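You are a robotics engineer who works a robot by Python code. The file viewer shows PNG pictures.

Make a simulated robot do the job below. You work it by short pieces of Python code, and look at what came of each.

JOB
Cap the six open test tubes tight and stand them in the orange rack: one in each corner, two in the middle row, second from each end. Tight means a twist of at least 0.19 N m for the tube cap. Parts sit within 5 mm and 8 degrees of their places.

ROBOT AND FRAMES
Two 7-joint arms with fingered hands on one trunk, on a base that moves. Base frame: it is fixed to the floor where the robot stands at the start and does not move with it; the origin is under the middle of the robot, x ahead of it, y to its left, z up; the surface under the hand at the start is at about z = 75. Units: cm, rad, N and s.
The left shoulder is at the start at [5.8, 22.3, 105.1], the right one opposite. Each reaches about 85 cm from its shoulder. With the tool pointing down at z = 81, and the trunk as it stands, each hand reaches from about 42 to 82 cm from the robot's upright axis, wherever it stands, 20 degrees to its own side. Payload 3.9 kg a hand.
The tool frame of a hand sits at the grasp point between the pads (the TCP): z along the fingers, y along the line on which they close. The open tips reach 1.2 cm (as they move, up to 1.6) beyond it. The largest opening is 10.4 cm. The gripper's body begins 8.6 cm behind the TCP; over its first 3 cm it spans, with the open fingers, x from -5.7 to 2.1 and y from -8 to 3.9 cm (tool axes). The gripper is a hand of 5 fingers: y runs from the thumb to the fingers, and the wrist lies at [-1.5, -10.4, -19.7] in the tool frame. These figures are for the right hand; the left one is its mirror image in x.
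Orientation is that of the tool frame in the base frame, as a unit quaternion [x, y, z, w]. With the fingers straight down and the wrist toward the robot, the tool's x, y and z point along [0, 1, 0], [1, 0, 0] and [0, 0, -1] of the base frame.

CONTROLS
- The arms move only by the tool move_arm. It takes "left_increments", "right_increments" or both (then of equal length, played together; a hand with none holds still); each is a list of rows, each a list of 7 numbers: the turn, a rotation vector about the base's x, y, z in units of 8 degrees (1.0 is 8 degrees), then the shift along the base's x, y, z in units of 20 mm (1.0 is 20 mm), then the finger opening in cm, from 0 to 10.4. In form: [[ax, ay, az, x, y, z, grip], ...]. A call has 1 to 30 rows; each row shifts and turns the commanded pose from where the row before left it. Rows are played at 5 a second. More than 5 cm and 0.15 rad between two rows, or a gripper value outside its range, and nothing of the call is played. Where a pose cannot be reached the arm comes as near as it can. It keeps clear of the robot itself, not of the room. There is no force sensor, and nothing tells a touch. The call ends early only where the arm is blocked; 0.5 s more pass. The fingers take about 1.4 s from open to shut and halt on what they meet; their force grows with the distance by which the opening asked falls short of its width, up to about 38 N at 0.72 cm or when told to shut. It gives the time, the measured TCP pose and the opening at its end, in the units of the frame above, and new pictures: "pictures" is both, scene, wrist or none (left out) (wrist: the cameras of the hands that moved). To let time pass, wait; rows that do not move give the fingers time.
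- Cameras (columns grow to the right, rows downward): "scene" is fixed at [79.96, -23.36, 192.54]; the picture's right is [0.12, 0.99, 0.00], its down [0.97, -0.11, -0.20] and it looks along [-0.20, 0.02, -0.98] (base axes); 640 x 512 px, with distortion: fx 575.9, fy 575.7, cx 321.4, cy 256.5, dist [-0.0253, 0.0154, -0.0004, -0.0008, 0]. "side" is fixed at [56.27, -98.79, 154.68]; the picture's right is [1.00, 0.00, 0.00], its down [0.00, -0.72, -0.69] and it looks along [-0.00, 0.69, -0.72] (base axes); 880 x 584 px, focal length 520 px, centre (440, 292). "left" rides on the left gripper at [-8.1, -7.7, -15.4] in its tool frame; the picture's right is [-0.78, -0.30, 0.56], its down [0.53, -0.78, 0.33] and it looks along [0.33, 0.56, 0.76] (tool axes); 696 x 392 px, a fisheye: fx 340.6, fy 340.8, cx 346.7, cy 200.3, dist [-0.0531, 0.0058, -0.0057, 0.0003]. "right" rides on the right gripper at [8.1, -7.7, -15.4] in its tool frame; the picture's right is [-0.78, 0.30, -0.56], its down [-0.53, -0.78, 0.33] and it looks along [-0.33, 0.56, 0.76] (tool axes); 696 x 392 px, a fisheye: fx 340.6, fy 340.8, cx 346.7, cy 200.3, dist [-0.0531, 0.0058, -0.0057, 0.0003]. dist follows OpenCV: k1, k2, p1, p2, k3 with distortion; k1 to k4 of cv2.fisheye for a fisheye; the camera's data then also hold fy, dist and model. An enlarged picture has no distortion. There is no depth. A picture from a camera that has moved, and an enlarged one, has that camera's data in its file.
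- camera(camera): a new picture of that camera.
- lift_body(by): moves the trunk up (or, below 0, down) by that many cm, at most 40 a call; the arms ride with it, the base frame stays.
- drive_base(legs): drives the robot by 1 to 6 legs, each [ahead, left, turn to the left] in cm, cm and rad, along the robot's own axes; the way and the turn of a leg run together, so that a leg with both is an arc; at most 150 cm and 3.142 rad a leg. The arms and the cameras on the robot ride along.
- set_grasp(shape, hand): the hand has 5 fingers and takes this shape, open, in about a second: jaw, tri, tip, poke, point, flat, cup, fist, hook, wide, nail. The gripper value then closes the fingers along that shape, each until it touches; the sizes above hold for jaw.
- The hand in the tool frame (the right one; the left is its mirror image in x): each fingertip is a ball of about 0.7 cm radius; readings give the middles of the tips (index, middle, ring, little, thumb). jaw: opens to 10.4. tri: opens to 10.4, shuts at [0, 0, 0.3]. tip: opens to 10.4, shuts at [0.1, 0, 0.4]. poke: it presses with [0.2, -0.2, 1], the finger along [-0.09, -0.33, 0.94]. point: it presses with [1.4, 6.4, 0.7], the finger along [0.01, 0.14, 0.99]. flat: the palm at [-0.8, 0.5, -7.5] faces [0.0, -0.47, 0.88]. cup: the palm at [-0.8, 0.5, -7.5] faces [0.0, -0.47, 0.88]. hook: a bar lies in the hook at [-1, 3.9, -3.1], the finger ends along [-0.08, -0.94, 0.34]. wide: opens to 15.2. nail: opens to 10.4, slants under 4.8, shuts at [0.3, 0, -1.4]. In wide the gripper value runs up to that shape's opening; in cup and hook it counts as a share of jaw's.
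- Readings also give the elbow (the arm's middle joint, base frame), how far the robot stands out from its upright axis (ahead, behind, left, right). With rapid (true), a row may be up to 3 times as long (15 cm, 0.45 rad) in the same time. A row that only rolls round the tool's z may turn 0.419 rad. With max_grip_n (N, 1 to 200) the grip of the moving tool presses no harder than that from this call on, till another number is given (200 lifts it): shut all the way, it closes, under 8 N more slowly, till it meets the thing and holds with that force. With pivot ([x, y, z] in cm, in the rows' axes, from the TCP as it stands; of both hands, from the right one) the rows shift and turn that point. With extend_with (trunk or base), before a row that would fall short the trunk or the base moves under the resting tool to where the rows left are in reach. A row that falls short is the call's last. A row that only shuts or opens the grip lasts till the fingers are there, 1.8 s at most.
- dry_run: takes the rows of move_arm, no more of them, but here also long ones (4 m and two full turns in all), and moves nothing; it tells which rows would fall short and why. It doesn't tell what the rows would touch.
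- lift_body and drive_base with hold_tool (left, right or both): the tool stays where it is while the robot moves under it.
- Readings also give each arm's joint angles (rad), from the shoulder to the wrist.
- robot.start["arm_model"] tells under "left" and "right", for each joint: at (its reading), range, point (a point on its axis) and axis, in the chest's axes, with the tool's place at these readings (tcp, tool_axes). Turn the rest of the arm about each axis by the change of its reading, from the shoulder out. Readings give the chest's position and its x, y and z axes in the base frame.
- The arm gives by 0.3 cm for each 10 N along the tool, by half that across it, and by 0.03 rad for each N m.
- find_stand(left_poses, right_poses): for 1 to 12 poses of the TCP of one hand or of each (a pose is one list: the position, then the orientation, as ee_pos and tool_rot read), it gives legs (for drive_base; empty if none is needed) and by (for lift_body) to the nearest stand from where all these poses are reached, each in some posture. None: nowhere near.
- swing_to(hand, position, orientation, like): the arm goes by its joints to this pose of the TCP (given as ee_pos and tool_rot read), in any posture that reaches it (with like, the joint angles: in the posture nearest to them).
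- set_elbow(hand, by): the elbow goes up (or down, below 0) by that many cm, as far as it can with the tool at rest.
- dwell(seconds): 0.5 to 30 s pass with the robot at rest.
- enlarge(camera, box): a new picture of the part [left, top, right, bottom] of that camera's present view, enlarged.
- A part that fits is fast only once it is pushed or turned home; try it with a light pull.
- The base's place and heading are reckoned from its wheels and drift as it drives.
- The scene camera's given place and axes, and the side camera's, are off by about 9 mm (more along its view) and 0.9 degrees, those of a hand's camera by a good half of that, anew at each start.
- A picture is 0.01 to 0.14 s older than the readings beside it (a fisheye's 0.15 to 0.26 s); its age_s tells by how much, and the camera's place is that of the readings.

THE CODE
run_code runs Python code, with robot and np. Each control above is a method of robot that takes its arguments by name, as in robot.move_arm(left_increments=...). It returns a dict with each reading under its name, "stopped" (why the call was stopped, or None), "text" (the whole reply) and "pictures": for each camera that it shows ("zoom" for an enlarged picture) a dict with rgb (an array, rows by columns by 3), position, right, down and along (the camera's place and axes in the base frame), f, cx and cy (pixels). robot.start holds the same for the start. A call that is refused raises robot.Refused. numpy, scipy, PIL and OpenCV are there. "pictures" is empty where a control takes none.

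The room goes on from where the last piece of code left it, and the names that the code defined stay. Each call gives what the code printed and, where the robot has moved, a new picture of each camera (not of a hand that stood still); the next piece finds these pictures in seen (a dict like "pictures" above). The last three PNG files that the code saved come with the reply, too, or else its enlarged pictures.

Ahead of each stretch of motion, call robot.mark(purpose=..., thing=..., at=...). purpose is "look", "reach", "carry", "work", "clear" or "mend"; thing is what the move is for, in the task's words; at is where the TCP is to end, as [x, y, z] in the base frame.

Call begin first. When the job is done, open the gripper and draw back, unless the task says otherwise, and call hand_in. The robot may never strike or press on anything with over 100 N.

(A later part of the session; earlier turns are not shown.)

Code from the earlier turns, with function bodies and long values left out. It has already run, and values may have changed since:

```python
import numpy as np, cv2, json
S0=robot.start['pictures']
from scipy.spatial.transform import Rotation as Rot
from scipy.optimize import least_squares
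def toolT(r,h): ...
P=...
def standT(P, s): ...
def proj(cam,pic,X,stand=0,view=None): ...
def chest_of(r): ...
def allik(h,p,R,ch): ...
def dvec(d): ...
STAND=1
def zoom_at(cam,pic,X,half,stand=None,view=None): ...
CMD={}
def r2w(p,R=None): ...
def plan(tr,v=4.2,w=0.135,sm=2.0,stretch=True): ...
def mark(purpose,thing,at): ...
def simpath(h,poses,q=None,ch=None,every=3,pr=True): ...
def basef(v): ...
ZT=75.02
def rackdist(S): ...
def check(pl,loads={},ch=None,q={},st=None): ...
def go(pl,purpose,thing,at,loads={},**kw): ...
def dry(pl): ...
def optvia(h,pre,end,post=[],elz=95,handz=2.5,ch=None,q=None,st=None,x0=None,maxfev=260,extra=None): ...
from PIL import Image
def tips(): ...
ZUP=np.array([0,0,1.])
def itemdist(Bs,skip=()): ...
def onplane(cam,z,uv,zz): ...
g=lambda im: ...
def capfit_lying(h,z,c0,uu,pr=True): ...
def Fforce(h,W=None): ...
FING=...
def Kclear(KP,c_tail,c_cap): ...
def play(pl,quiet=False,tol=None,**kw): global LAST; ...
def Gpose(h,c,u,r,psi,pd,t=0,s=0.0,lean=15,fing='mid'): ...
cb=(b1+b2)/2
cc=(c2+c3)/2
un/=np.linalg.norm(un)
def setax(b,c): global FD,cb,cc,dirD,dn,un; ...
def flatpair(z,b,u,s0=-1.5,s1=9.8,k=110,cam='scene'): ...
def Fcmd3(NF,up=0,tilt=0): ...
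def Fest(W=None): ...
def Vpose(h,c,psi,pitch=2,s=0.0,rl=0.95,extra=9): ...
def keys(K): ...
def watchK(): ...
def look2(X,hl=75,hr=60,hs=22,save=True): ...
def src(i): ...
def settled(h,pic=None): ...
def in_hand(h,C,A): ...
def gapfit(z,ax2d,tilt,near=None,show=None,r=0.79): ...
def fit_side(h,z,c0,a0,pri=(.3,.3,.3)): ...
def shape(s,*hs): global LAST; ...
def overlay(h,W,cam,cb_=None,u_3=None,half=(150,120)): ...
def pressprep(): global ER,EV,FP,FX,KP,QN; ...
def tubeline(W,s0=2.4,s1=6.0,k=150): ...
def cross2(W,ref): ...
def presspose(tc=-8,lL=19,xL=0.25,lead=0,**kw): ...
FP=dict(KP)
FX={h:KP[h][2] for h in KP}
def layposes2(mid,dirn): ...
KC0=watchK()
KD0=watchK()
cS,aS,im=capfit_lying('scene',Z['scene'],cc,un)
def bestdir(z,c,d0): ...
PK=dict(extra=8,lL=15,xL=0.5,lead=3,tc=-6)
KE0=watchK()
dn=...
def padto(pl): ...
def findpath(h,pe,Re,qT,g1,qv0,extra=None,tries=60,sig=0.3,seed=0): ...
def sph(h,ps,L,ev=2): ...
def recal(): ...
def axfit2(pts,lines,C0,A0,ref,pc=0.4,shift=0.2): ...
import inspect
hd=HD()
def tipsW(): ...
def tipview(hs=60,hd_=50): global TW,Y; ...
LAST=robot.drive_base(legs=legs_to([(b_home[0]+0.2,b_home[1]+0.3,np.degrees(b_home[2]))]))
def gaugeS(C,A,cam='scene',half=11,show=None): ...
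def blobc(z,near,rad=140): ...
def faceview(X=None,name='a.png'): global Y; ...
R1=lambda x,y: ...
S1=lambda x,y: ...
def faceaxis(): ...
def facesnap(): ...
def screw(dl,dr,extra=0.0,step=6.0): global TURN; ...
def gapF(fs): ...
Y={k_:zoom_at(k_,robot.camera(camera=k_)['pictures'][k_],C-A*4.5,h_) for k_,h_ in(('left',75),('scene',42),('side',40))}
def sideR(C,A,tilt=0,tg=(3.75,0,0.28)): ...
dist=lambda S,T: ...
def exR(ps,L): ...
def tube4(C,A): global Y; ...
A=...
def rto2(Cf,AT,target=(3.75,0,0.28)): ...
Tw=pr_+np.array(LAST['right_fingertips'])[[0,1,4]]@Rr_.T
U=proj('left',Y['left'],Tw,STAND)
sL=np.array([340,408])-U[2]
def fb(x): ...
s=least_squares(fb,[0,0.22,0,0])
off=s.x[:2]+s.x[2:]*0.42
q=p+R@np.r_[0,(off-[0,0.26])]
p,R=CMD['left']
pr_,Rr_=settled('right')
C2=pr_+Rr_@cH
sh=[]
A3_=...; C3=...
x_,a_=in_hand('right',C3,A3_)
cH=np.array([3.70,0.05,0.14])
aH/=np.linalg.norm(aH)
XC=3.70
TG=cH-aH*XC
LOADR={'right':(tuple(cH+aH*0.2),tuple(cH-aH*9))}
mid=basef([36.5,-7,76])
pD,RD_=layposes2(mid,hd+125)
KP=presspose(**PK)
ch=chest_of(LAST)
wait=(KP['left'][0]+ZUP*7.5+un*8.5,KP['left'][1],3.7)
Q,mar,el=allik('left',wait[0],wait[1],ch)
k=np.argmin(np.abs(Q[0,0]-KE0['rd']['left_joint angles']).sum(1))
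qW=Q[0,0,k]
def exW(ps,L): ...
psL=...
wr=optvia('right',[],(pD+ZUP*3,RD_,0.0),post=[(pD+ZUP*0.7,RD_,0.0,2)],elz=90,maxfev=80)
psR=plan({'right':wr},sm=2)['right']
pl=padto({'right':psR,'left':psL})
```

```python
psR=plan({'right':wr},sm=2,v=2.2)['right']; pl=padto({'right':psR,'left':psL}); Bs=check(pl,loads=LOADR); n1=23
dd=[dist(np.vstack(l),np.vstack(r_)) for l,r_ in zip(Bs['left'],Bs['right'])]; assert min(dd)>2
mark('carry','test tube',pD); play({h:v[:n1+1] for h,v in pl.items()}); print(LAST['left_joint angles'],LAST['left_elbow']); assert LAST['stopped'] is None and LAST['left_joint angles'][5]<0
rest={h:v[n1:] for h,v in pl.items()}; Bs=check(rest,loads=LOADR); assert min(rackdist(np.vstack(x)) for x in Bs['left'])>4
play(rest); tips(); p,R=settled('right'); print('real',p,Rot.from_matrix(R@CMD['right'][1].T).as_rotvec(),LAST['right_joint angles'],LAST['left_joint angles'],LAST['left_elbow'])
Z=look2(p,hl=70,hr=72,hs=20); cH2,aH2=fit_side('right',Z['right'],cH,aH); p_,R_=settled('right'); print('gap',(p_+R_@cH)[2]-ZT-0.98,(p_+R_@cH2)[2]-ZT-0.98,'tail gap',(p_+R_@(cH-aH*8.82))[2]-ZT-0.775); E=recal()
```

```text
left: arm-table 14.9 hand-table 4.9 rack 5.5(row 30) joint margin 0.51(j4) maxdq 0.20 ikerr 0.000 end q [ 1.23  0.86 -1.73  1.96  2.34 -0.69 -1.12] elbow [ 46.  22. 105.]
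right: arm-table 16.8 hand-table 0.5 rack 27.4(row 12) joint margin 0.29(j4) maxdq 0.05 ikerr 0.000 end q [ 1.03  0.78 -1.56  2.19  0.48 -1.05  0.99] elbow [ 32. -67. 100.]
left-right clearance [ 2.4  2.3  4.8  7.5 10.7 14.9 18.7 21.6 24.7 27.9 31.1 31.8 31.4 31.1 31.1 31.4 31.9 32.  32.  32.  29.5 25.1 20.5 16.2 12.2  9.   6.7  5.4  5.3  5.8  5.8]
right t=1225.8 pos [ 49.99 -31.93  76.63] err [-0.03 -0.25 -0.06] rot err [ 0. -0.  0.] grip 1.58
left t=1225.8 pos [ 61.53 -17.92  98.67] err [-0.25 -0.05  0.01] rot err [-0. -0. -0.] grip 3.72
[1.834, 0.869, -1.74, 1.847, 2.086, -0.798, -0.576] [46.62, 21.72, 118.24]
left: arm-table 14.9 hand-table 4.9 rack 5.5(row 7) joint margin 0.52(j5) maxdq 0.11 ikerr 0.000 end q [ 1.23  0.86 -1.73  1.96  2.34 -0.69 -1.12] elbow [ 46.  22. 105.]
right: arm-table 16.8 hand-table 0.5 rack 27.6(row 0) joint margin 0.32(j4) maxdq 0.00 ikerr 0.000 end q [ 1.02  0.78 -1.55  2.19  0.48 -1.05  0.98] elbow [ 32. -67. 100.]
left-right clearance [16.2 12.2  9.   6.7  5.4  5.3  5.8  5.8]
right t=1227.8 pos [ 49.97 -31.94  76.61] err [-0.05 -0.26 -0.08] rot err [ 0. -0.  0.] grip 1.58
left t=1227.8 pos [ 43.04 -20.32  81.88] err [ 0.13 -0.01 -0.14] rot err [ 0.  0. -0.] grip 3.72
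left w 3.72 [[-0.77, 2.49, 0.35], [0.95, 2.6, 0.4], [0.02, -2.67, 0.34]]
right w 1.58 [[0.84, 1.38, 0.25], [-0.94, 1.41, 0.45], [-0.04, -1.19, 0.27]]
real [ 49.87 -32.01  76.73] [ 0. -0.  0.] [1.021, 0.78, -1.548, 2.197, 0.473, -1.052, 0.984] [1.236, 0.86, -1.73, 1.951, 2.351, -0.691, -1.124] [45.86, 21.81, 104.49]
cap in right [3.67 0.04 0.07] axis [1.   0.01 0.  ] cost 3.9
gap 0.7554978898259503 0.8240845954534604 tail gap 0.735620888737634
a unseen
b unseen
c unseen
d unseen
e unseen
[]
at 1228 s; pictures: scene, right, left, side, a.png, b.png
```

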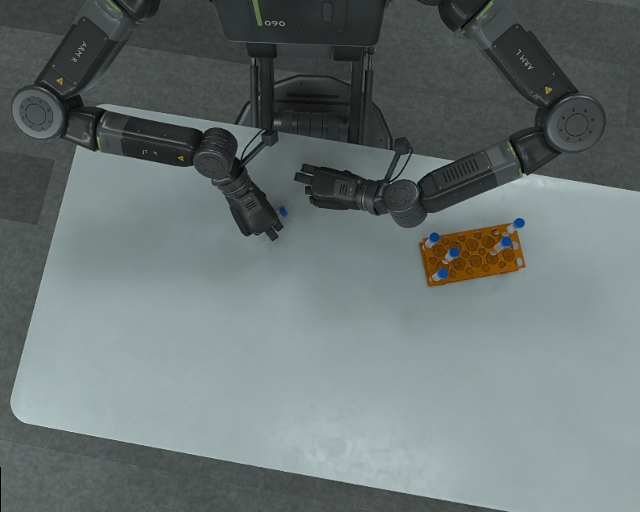

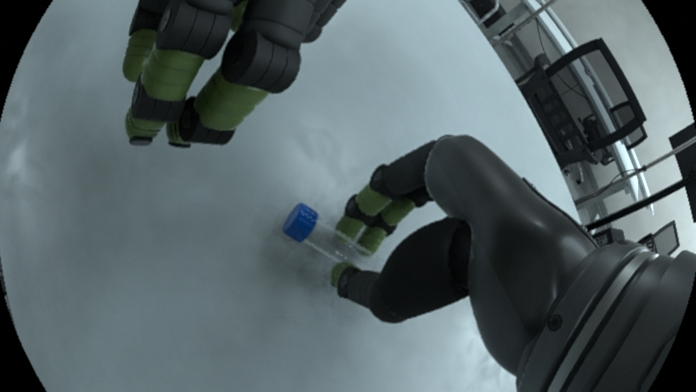

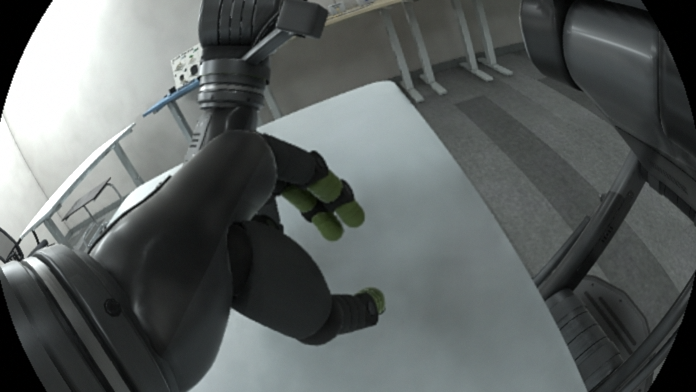

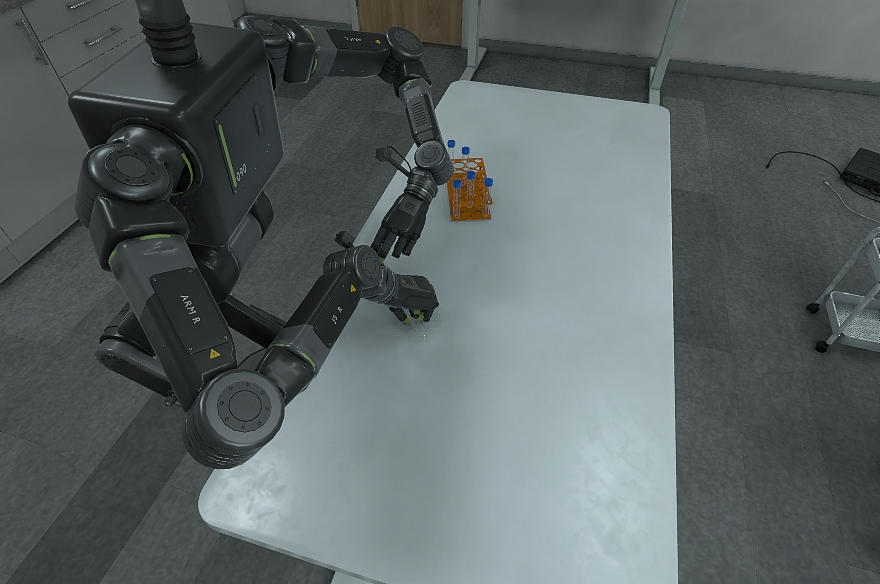

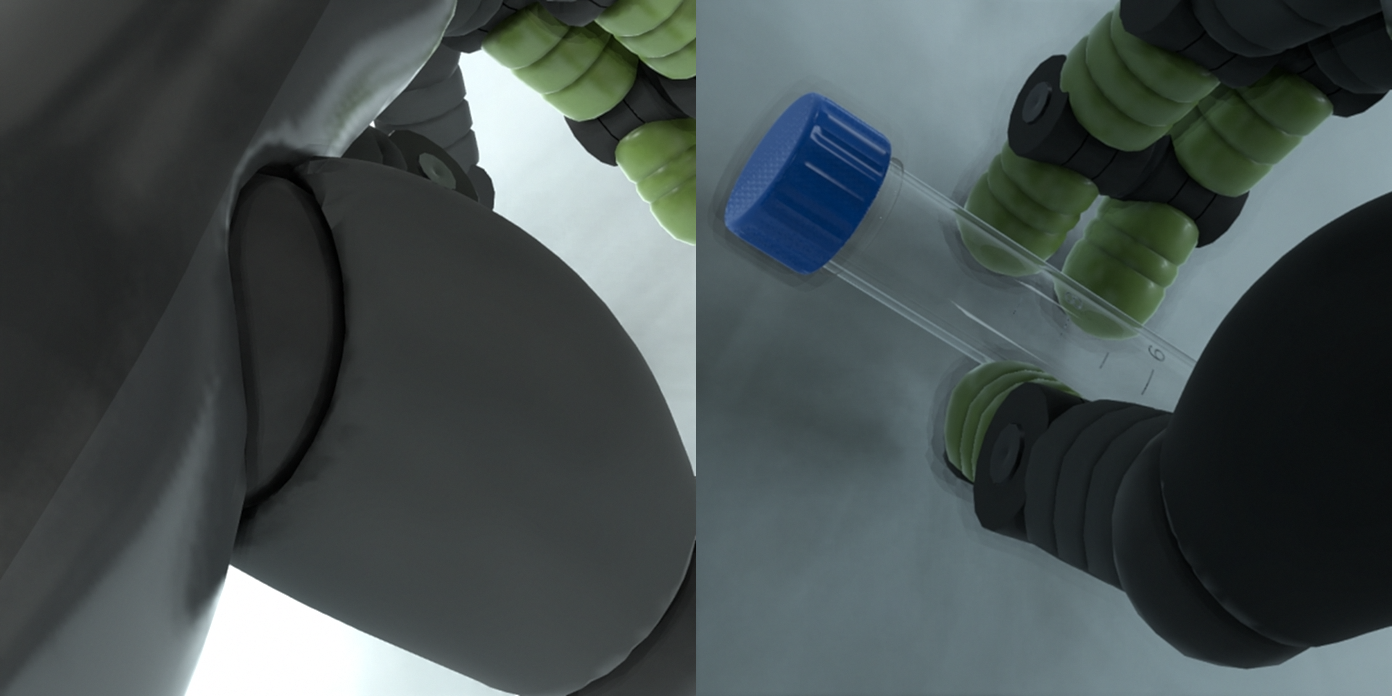

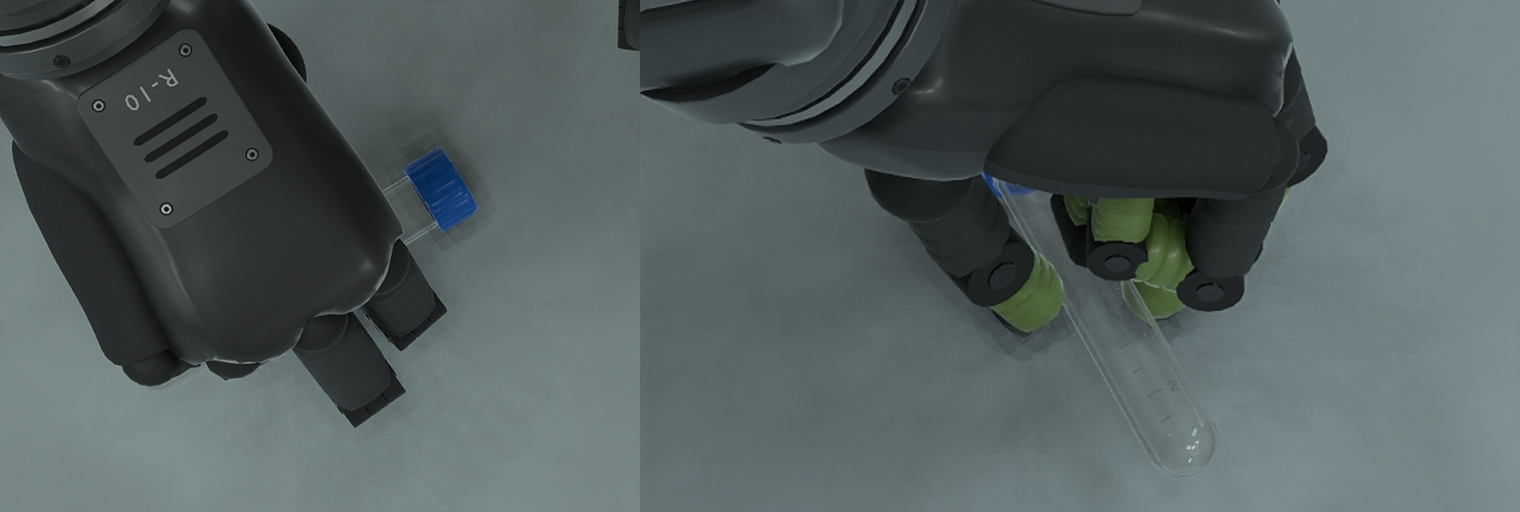

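```python
p_,R_=settled('right'); p,R=CMD['right']; q=p-ZUP*0.72
mark('carry','test tube',q); play({'right':[(p,R,0.0),(p-ZUP*0.4,R,0.0),(q,R,0.0),(q,R,0.0),(q,R,2.0),(q,R,3.0)]})
zr=zoom_at('right',robot.camera(camera='right')['pictures']['right'],r2w(q),80); c1,a1,im=capfit_lying('right',zr,p_+R_@cH-ZUP*0.78,un); tips()
setax(c1-a1*8.8,c1); KP=presspose(**PK); hr=KP['right'][0]+ZUP*5.5
pl=plan({'right':[(q+ZUP*3.0,R,3.0,2.5),(hr,KP['right'][1],3.0)]},sm=1.5); Bs=check(pl); itemdist(Bs); Image.fromarray(g(zr['rgb'])).save('c.png')
assert np.linalg.norm((c1-(p_+R_@cH))[:2])<1.2 and min(dist(np.vstack(l),np.vstack(r_)) for l,r_ in zip(Bs['left'],Bs['right']))>2
go(pl,'reach','test tube',hr); shape('fist','right','left'); print(LAST['right_joint angles'],LAST['left_joint angles'],LAST['time'])
Z=look2((cc+cb)/2,hl=70,hr=70,hs=20)
cS,aS,im=capfit_lying('scene',Z['scene'],c1,a1); c2,a2,i2=capfit_lying('side',Z['side'],c1,a1); print(proj('right',Z['right'],np.array([cb,cc]),STAND))
```

```text
right t=1229.8 pos [ 49.93 -31.68  76.29] err [-0.09 -0.    0.32] rot err [ 0. -0.  0.] grip 3.45
right cap [ 48.49 -28.6   75.99] dir 116.1 cost 15.2
left w 3.72 [[-0.77, 2.49, 0.35], [0.95, 2.6, 0.4], [0.02, -2.67, 0.34]]
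right w 3.45 [[0.78, 2.36, 0.34], [-0.79, 2.32, 0.34], [0.07, -2.64, 0.28]]
tail [ 52.37 -36.5 ] cap [ 48.49 -28.6 ] len 8.80 dir 116.1
right: arm-table 12.8 hand-table -0.2 rack 27.2(row 0) joint margin 0.29(j4) maxdq 0.36 ikerr 0.000 end q [ 1.18  0.56 -1.49  1.2   2.3  -1.62 -1.5 ] elbow [ 38. -62. 102.]
left-right clearance [5.3 5.6 6.3 6.5 6.8 7.3 7.5 7.8 8.1 8.2 8.3 8.5 8.9 9.3 9.6 9.7 9.8]
Traceback (most recent call last):
  File "code862", line 5, in <module>
    pl=plan({'right':[(q+ZUP*3.0,R,3.0,2.5),(hr,KP['right'][1],3.0)]},sm=1.5); Bs=check(pl); itemdist(Bs); Image.fromarray(g(zr['rgb'])).save('c.png')
                                                                                             ~~~~~~~~^^^^
  File "code146", line 11, in itemdist
    dd=[(np.linalg.norm(np.vstack(x)[:,None,:3]-pts[None,:,:3],axis=2)-np.vstack(x)[:,None,3]-pts[None,:,3]).min() for x in Bs[h]]; print(h,'to loose parts %.1f (row %d)'%(min(dd),np.argmin(dd)))
                                                ~~~^^^^^^^^^^^
IndexError: too many indices for array: array is 1-dimensional, but 2 were indexed
at 1230 s; pictures: scene, right, side, 4801_zoom.png
```

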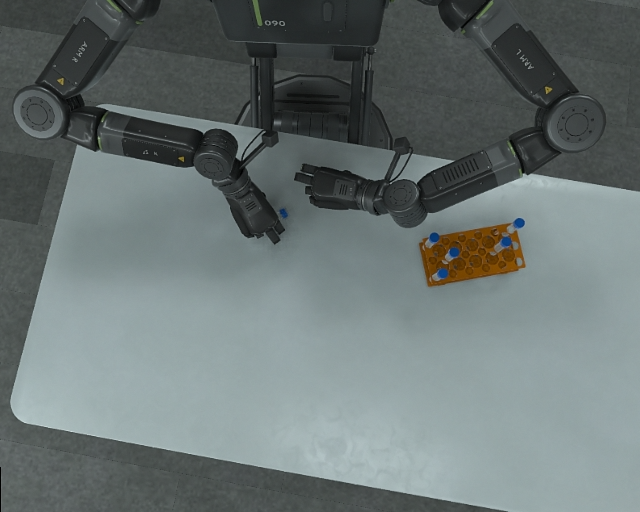

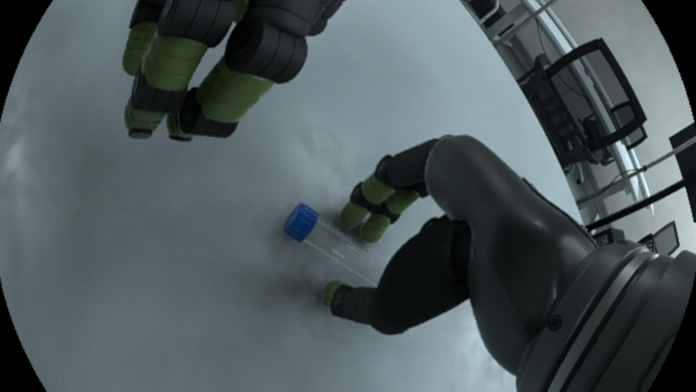

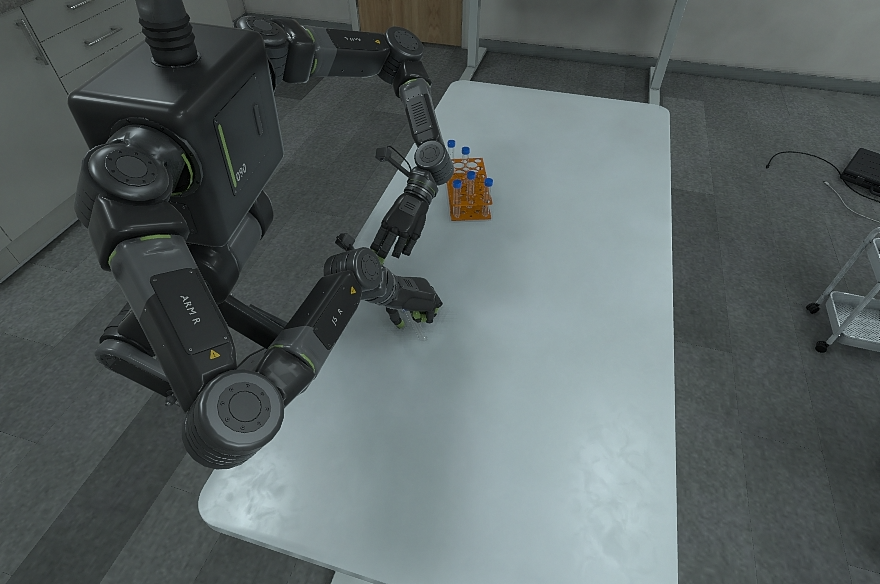

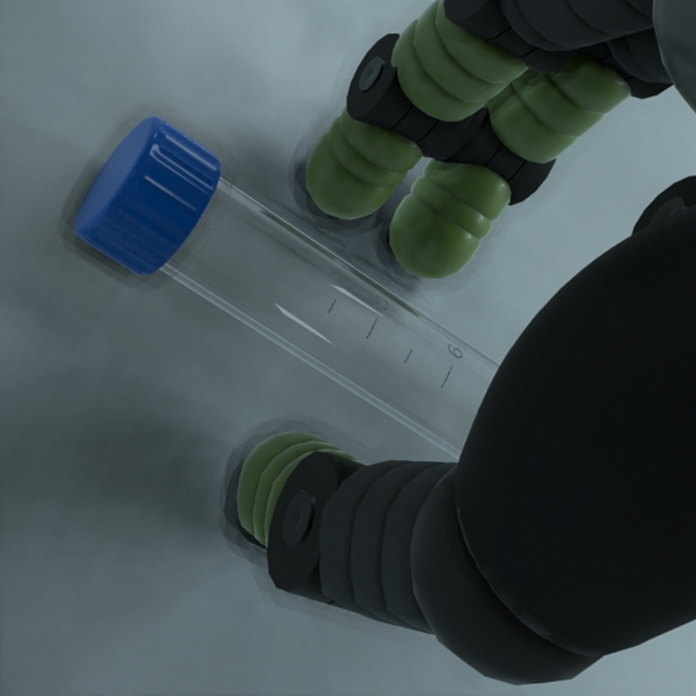

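```python
def itemdist(Bs): pass
assert min(dist(np.vstack(l),np.vstack(r_)) for l,r_ in zip(Bs['left'],Bs['right']))>2
go(pl,'reach','test tube',hr); shape('fist','right','left'); print(LAST['right_joint angles'],LAST['left_joint angles'],LAST['time'])
Z=look2((cc+cb)/2,hl=70,hr=70,hs=20)
cS,aS,im=capfit_lying('scene',Z['scene'],c1,a1); c2,a2,i2=capfit_lying('side',Z['side'],c1,a1); c3,a3,i3=capfit_lying('right',Z['right'],c1,a1); print(proj('right',Z['right'],np.array([cb,cc]),STAND))
for k_ in('KD0','KE0'): print(k_,globals()[k_]['rd']['robot x, y, heading'])
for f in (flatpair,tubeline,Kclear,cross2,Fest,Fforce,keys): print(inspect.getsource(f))
```

```text
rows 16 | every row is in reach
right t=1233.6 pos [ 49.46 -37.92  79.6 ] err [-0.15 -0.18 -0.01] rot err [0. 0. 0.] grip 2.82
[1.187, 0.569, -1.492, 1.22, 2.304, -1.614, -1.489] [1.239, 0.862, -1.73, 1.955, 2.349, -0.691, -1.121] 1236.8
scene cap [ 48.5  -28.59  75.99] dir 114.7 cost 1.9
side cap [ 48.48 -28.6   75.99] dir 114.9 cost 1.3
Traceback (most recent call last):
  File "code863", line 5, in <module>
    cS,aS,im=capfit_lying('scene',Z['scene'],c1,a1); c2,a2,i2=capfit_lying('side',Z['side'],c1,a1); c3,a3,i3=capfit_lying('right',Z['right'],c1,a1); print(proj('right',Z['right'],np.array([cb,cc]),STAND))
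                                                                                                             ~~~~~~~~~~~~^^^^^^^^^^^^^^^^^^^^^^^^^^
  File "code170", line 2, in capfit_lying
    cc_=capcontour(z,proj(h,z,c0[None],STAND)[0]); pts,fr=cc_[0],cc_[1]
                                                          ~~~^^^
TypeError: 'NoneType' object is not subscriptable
at 1237 s; pictures: scene, right, left, side, a.png, b.png
```

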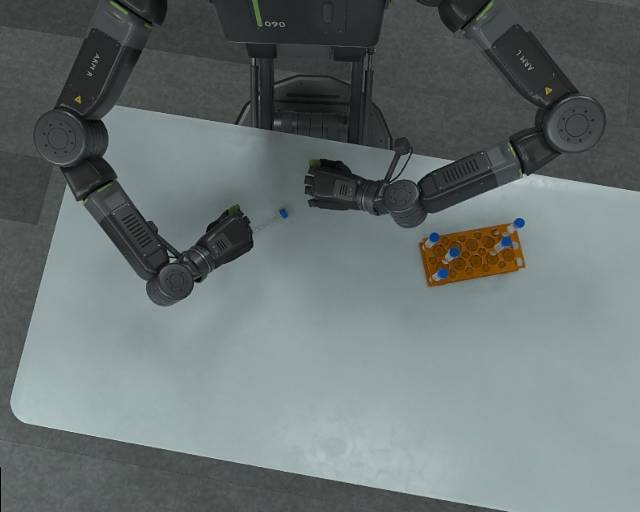

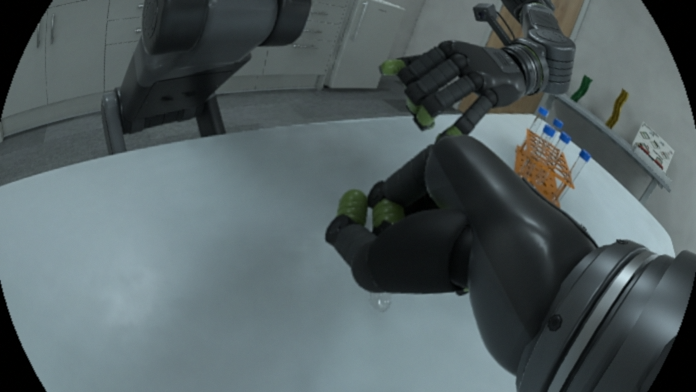

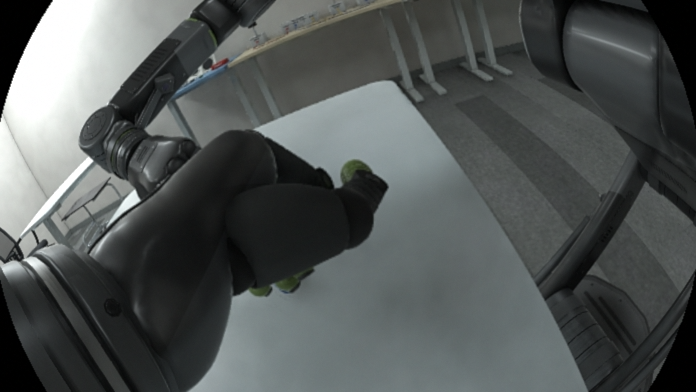

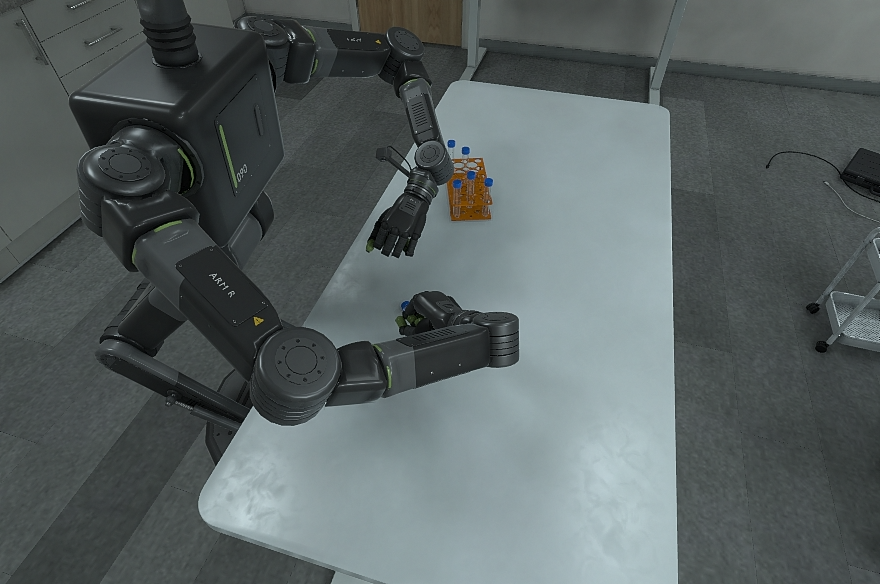

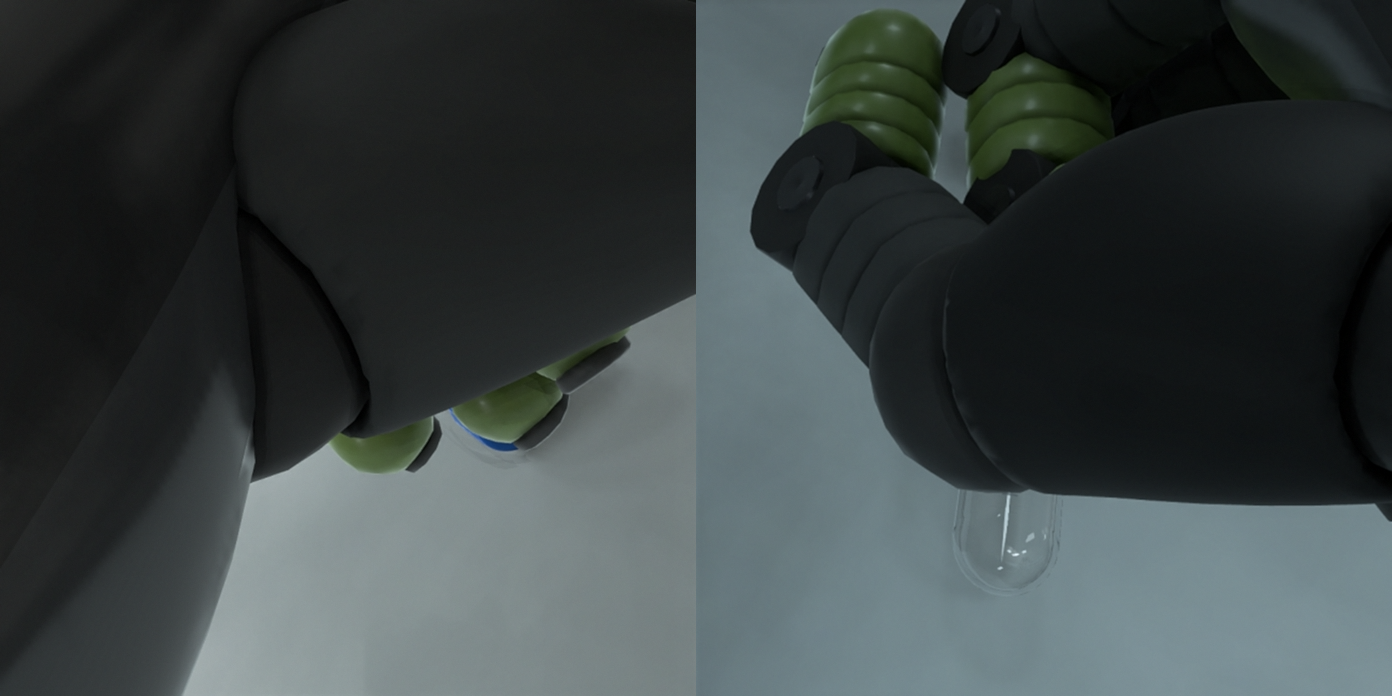

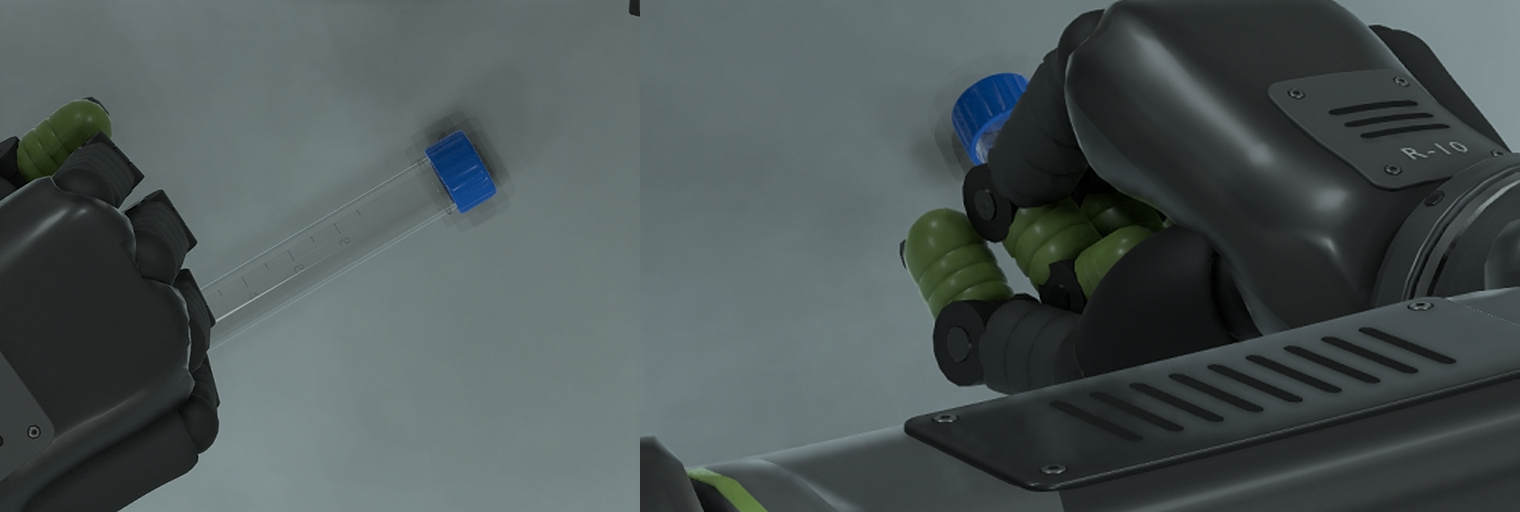

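```python
bR=onplane('right',Z['right'],(1008-696,540),ZT+0.775); dS_=bestdir(Z['scene'],cS,115); print('tail by right cam',bR,np.linalg.norm(bR-cS),'dir',np.degrees(np.arctan2(*(cS-bR)[[1,0]])),'dir by scene',dS_)
zF0=zoom_at('scene',S0['scene'],cS-dvec(dS_)*2.0,22); cF0=cS.copy(); dF0=dS_
bS=cS-dvec(dS_)*8.83; b_=(bS+bR)/2; assert np.linalg.norm((bS-bR)[:2])<0.25
setax(b_,cS); PK=dict(extra=8,lL=15,xL=0.5,lead=3,tc=-6); KP=presspose(**PK); print(Kclear(KP,cb,cc)); sh_=un*0.12+dn*0.10
pl=plan({'left':[(KP['left'][0]+sh_+ZUP*3.5+un*1.5,KP['left'][1],0.0,4),(KP['left'][0]+sh_+ZUP*0.9,KP['left'][1],0.0,2)],'right':[(KP['right'][0]+ZUP*1.1,KP['right'][1],0.0,6)]},sm=1.5); Bs=check(pl)
go(pl,'reach','tube cap',KP['left'][0]+ZUP*0.9)
KF0=watchK(); pressprep(); KP['left']=(KP['left'][0]+sh_,KP['left'][1],KP['left'][2]+sh_); FP['left']=KP['left']; FX['left']=KP['left'][2]; print(tubeline(KF0)); print(LAST['left_fingertips'],LAST['right_fingertips']); print(KD0['rd']['left_fingertips'],KD0['rd']['right_fingertips'])
sv=STAND
def ov(h,W_,cam,st):
    global STAND
    o=STAND; STAND=st
    try: return overlay(h,W_,cam)
    finally: STAND=o
st_old=[k for k in(3,4,5,6)]; print(LAST['right_joint angles'],LAST['left_joint angles'],KD0['rd']['right_joint angles'],KD0['rd']['left_joint angles'])
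Image.fromarray(np.vstack([np.hstack([ov(h,KD0,cam,4),ov(h,KE0,cam,4),ov(h,KF0,cam,STAND)]) for h,cam in(('right','scene'),('left','scene'),('left','side'))])).save('a.png')
```

```text
tail by right cam [ 52.26 -36.41  75.8 ] 8.680717189411403 dir 115.65564267827105 dir by scene 114.54999999999986
tail [ 52.21 -36.51] cap [ 48.5  -28.59] len 8.75 dir 115.1

  right table 0.90(43) i 1.68/6.63 m 0.19/5.79 r 0.20/6.24 l 1.43/7.46 th 2.55/7.12
  left table 1.22(43) i 1.36/1.03 m 0.44/0.23 r 0.67/0.96 l 2.01/2.33 th 1.59/1.29
  gap 3.97 (23,13)
left: arm-table 8.3 hand-table 2.1 rack 3.3(row 8) joint margin 0.48(j5) maxdq 0.07 ikerr 0.000 end q [ 1.13  0.55 -1.7   1.58  2.38 -0.73 -1.23] elbow [ 49.  13. 100.]
right: arm-table 8.4 hand-table 2.0 rack 33.5(row 6) joint margin 0.39(j6) maxdq 0.02 ikerr 0.000 end q [ 1.12  0.52 -1.51  1.11  2.27 -1.59 -1.58] elbow [ 38. -61. 100.]
left-right clearance [12.6 12.  10.5  8.9  7.3  5.9  4.9  4.3  4. ]
rows 8 | every row is in reach
left t=1239.1 pos [ 46.75 -27.96  75.41] err [ 0.03 -0.11 -0.01] rot err [ 0.  0. -0.] grip 9.63
right t=1239.1 pos [ 49.41 -37.61  75.08] err [-0.02  0.09 -0.13] rot err [ 0. -0.  0.] grip 0.00
{'left': array([-0.03,  0.08, -0.06]), 'right': array([ 0.08, -0.  ,  0.12])} {'left': array([-0., -0.,  0.]), 'right': array([-0.,  0., -0.])}
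(np.float64(5.551115123125783e-17), [np.float64(0.8733333333333334)])
[[-0.54, -0.52, -5.76], [0.99, -0.67, -5.85], [2.51, -1.0, -6.27], [3.61, -1.0, -6.67], [-1.95, 1.9, -1.98]] [[0.57, -0.62, -5.78], [-0.89, -0.74, -5.7], [-2.5, -0.94, -6.35], [-3.72, -0.96, -6.73], [2.02, 1.82, -1.91]]
[[-0.62, -0.63, -5.79], [1.01, -0.73, -5.7], [2.56, -0.97, -6.36], [3.78, -0.98, -6.68], [-2.04, 1.71, -1.87]] [[0.48, -0.48, -5.78], [-0.88, -0.7, -5.7], [-2.42, -0.92, -6.33], [-3.69, -0.97, -6.75], [2.02, 1.82, -1.8]]
[1.127, 0.527, -1.522, 1.119, 2.279, -1.581, -1.58] [1.124, 0.548, -1.686, 1.573, 2.367, -0.737, -1.216] [1.087, 0.513, -1.447, 1.107, 2.217, -1.634, -1.562] [1.159, 0.553, -1.735, 1.587, 2.417, -0.703, -1.246]
at 1239 s; pictures: scene, right, left, side, a.png
```

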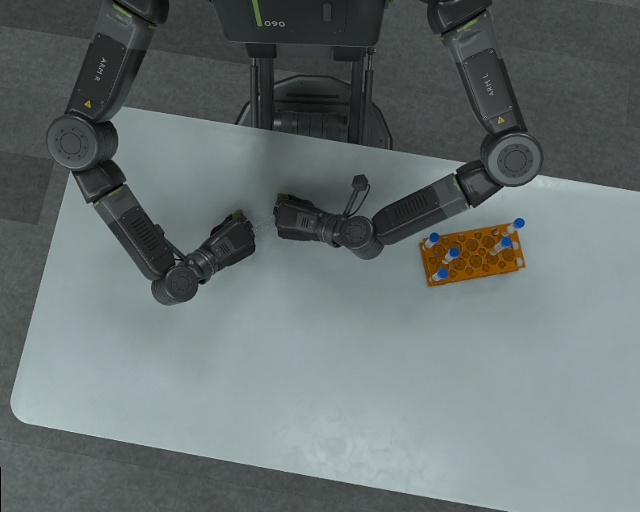

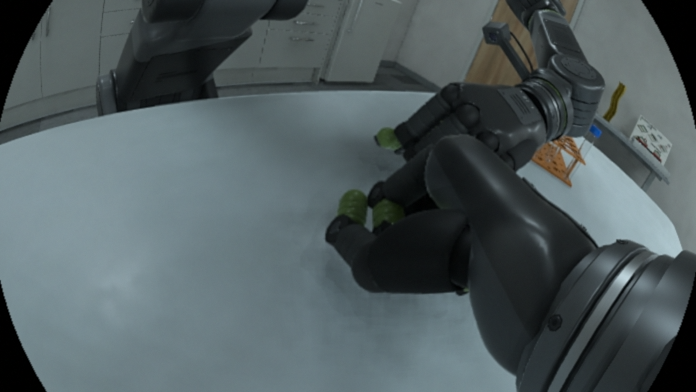

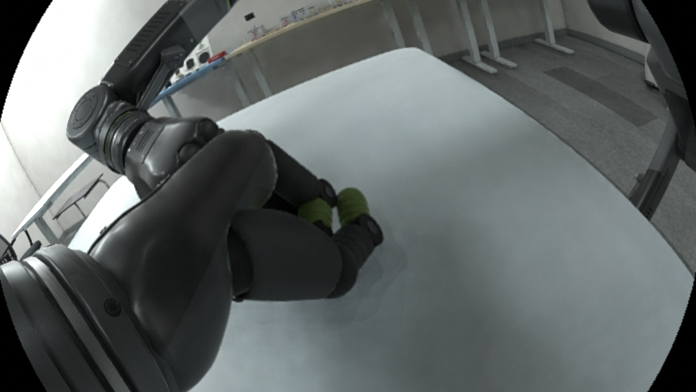

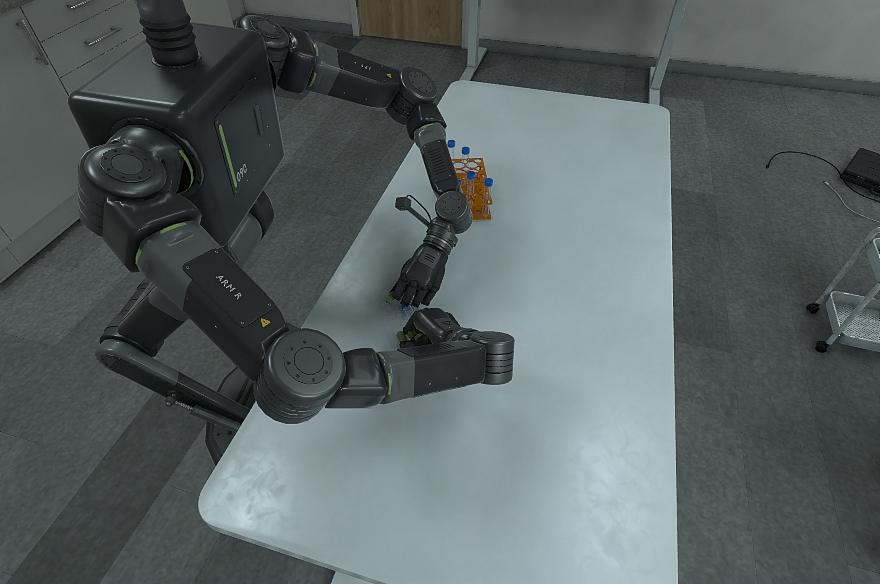

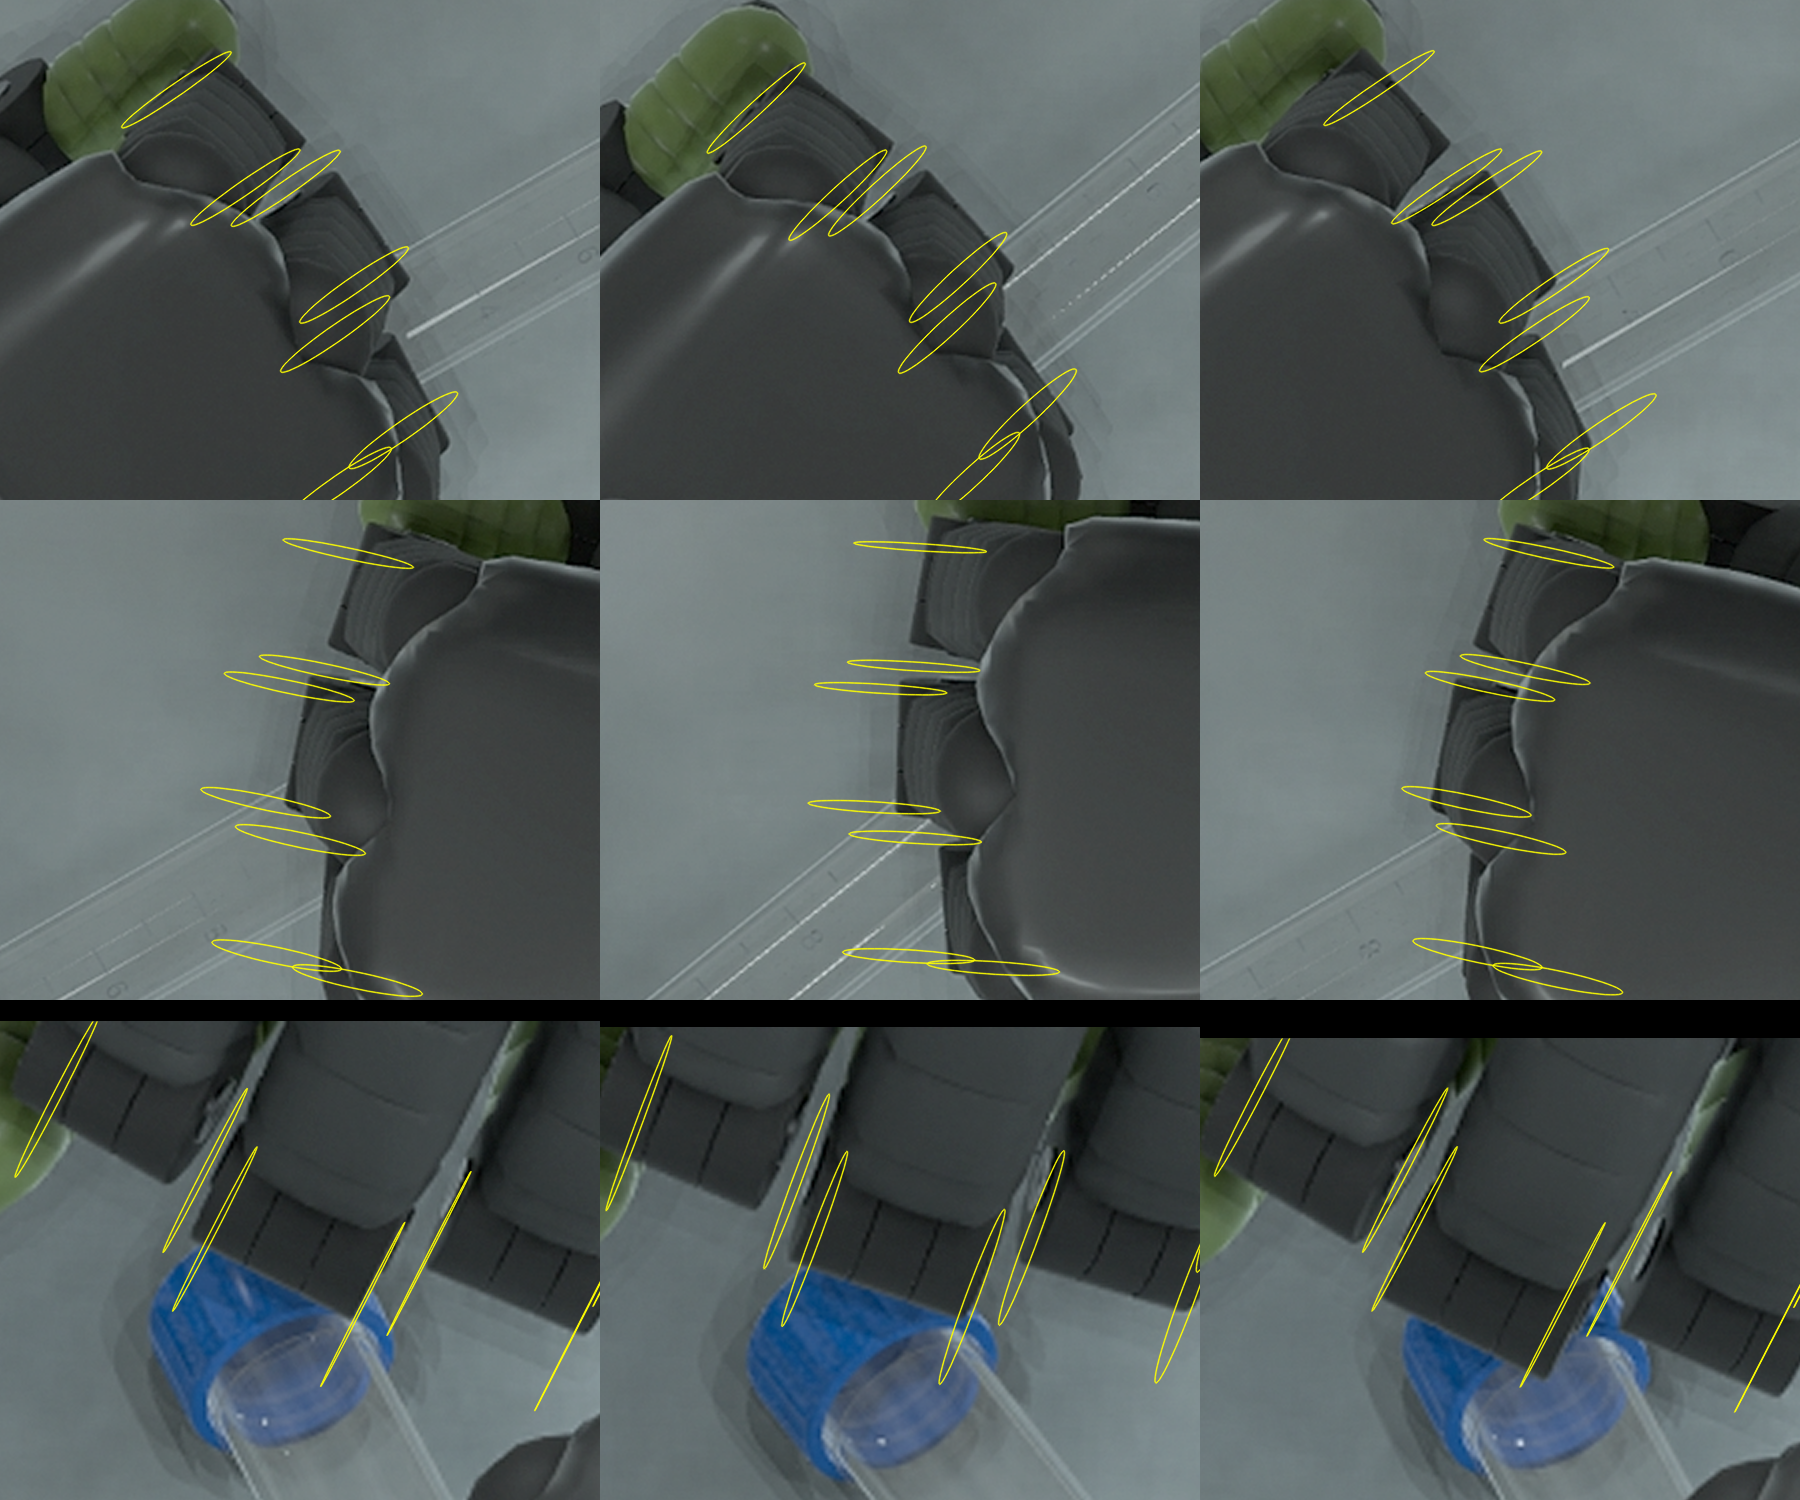

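```python
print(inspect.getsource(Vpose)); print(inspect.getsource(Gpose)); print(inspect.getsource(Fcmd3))
def rel(W_,st,b,c):
    Rs,ts=standT(P,st); u=(c-b)*[1,1,0]; u/=np.linalg.norm(u); d=np.cross(-u,ZUP); M=np.c_[u,d,ZUP]; o={}
    for h,X in(('right',b),('left',c)):
        p,R=toolT(W_['rd'],h); pc,Rc=W_['cmd'][h]; kn=np.array(FING['m'][1])*[1 if h=='right' else -1,1,1]; o[h]=(M.T@(Rs@(p+R@kn)+ts-X)).round(2),(M.T@(Rs@(pc+Rc@kn)+ts-X)).round(2)
    return o
print(list(FING))
for nm,W_,st,b,c in(('KC0',KC0,3,(52.58,-36.65),(48.76,-28.70)),('KD0',KD0,3,(52.43,-36.91),(48.73,-28.86)),('KE0',KE0,3,(52.79,-36.68),(47.85,-29.34)),('KF0',KF0,STAND,cb[:2],cc[:2])):
    print(nm,rel(W_,st,np.r_[b,75.8],np.r_[c,76.0]))
print(dn,un,P['stand%d'%STAND])
def flatK(W_,st,b,c,zz,k=110):
    u=(np.r_[c,0]-np.r_[b,0]); u/=np.linalg.norm(u); d=np.cross(-u,ZUP); ss=np.arange(-0.5,9.3,1/k); ys=np.arange(2.0,-2.0,-1/k); Pn=np.r_[b,zz]+ss[None,:,None]*u+ys[:,None,None]*d
    uv=proj('scene',W_['scene'],Pn.reshape(-1,3),st).reshape(len(ys),len(ss),2).astype(np.float32); im=g(cv2.remap(W_['scene']['rgb'],uv[...,0],uv[...,1],cv2.INTER_CUBIC)).copy()
    for y in(-0.775,0.775): im[int((2-y)*k),::6]=(255,0,0)
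    for s_ in np.arange(0,9.1,1): im[::6,int((s_+0.5)*k)]=(255,255,0)
    return im
Image.fromarray(np.vstack([flatK(KD0,3,(52.43,-36.91),(48.73,-28.86),75.9),flatK(KE0,3,(52.79,-36.68),(47.85,-29.34),75.9),flatK(KF0,STAND,cb[:2],cc[:2],75.9)])).save('a.png')
```

```text
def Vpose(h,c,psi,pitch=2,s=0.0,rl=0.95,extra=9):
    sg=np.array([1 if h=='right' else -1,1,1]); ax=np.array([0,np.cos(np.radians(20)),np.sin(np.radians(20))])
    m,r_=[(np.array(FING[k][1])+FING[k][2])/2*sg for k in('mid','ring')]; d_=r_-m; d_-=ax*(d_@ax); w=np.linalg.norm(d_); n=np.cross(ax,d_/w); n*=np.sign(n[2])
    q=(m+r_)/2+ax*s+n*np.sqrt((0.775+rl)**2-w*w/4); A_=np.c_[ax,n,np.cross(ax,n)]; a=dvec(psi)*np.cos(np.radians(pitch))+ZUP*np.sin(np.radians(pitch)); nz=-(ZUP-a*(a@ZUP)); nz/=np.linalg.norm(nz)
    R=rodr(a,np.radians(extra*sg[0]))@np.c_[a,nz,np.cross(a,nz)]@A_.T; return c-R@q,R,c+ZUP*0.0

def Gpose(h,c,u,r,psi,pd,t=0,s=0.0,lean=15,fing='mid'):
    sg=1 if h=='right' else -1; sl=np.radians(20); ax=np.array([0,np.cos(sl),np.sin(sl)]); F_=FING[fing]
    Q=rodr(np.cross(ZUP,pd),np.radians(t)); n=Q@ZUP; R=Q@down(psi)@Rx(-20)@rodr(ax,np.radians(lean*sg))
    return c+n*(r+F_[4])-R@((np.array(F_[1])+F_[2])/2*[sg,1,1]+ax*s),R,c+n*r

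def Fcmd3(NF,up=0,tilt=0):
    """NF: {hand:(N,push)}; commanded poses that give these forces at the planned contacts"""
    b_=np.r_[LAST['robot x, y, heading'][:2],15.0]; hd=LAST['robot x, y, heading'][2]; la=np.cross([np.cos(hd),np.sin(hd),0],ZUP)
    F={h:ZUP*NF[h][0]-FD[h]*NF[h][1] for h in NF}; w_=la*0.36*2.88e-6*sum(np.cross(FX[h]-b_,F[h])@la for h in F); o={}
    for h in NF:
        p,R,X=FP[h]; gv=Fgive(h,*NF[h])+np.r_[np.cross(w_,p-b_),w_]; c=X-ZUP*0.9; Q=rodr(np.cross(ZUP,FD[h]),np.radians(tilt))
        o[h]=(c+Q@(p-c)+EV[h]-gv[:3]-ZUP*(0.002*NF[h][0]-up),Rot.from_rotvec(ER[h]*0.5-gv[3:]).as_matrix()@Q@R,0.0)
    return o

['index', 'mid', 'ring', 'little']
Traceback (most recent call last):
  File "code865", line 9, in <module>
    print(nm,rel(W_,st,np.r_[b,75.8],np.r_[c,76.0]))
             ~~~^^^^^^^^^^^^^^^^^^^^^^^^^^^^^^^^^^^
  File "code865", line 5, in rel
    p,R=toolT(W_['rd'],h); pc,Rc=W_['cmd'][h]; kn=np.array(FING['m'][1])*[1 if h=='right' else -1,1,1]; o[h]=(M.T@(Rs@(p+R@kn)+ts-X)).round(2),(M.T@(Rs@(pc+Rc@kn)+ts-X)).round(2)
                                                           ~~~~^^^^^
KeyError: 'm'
at 1239 s; pictures: none, as the robot has not moved
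```

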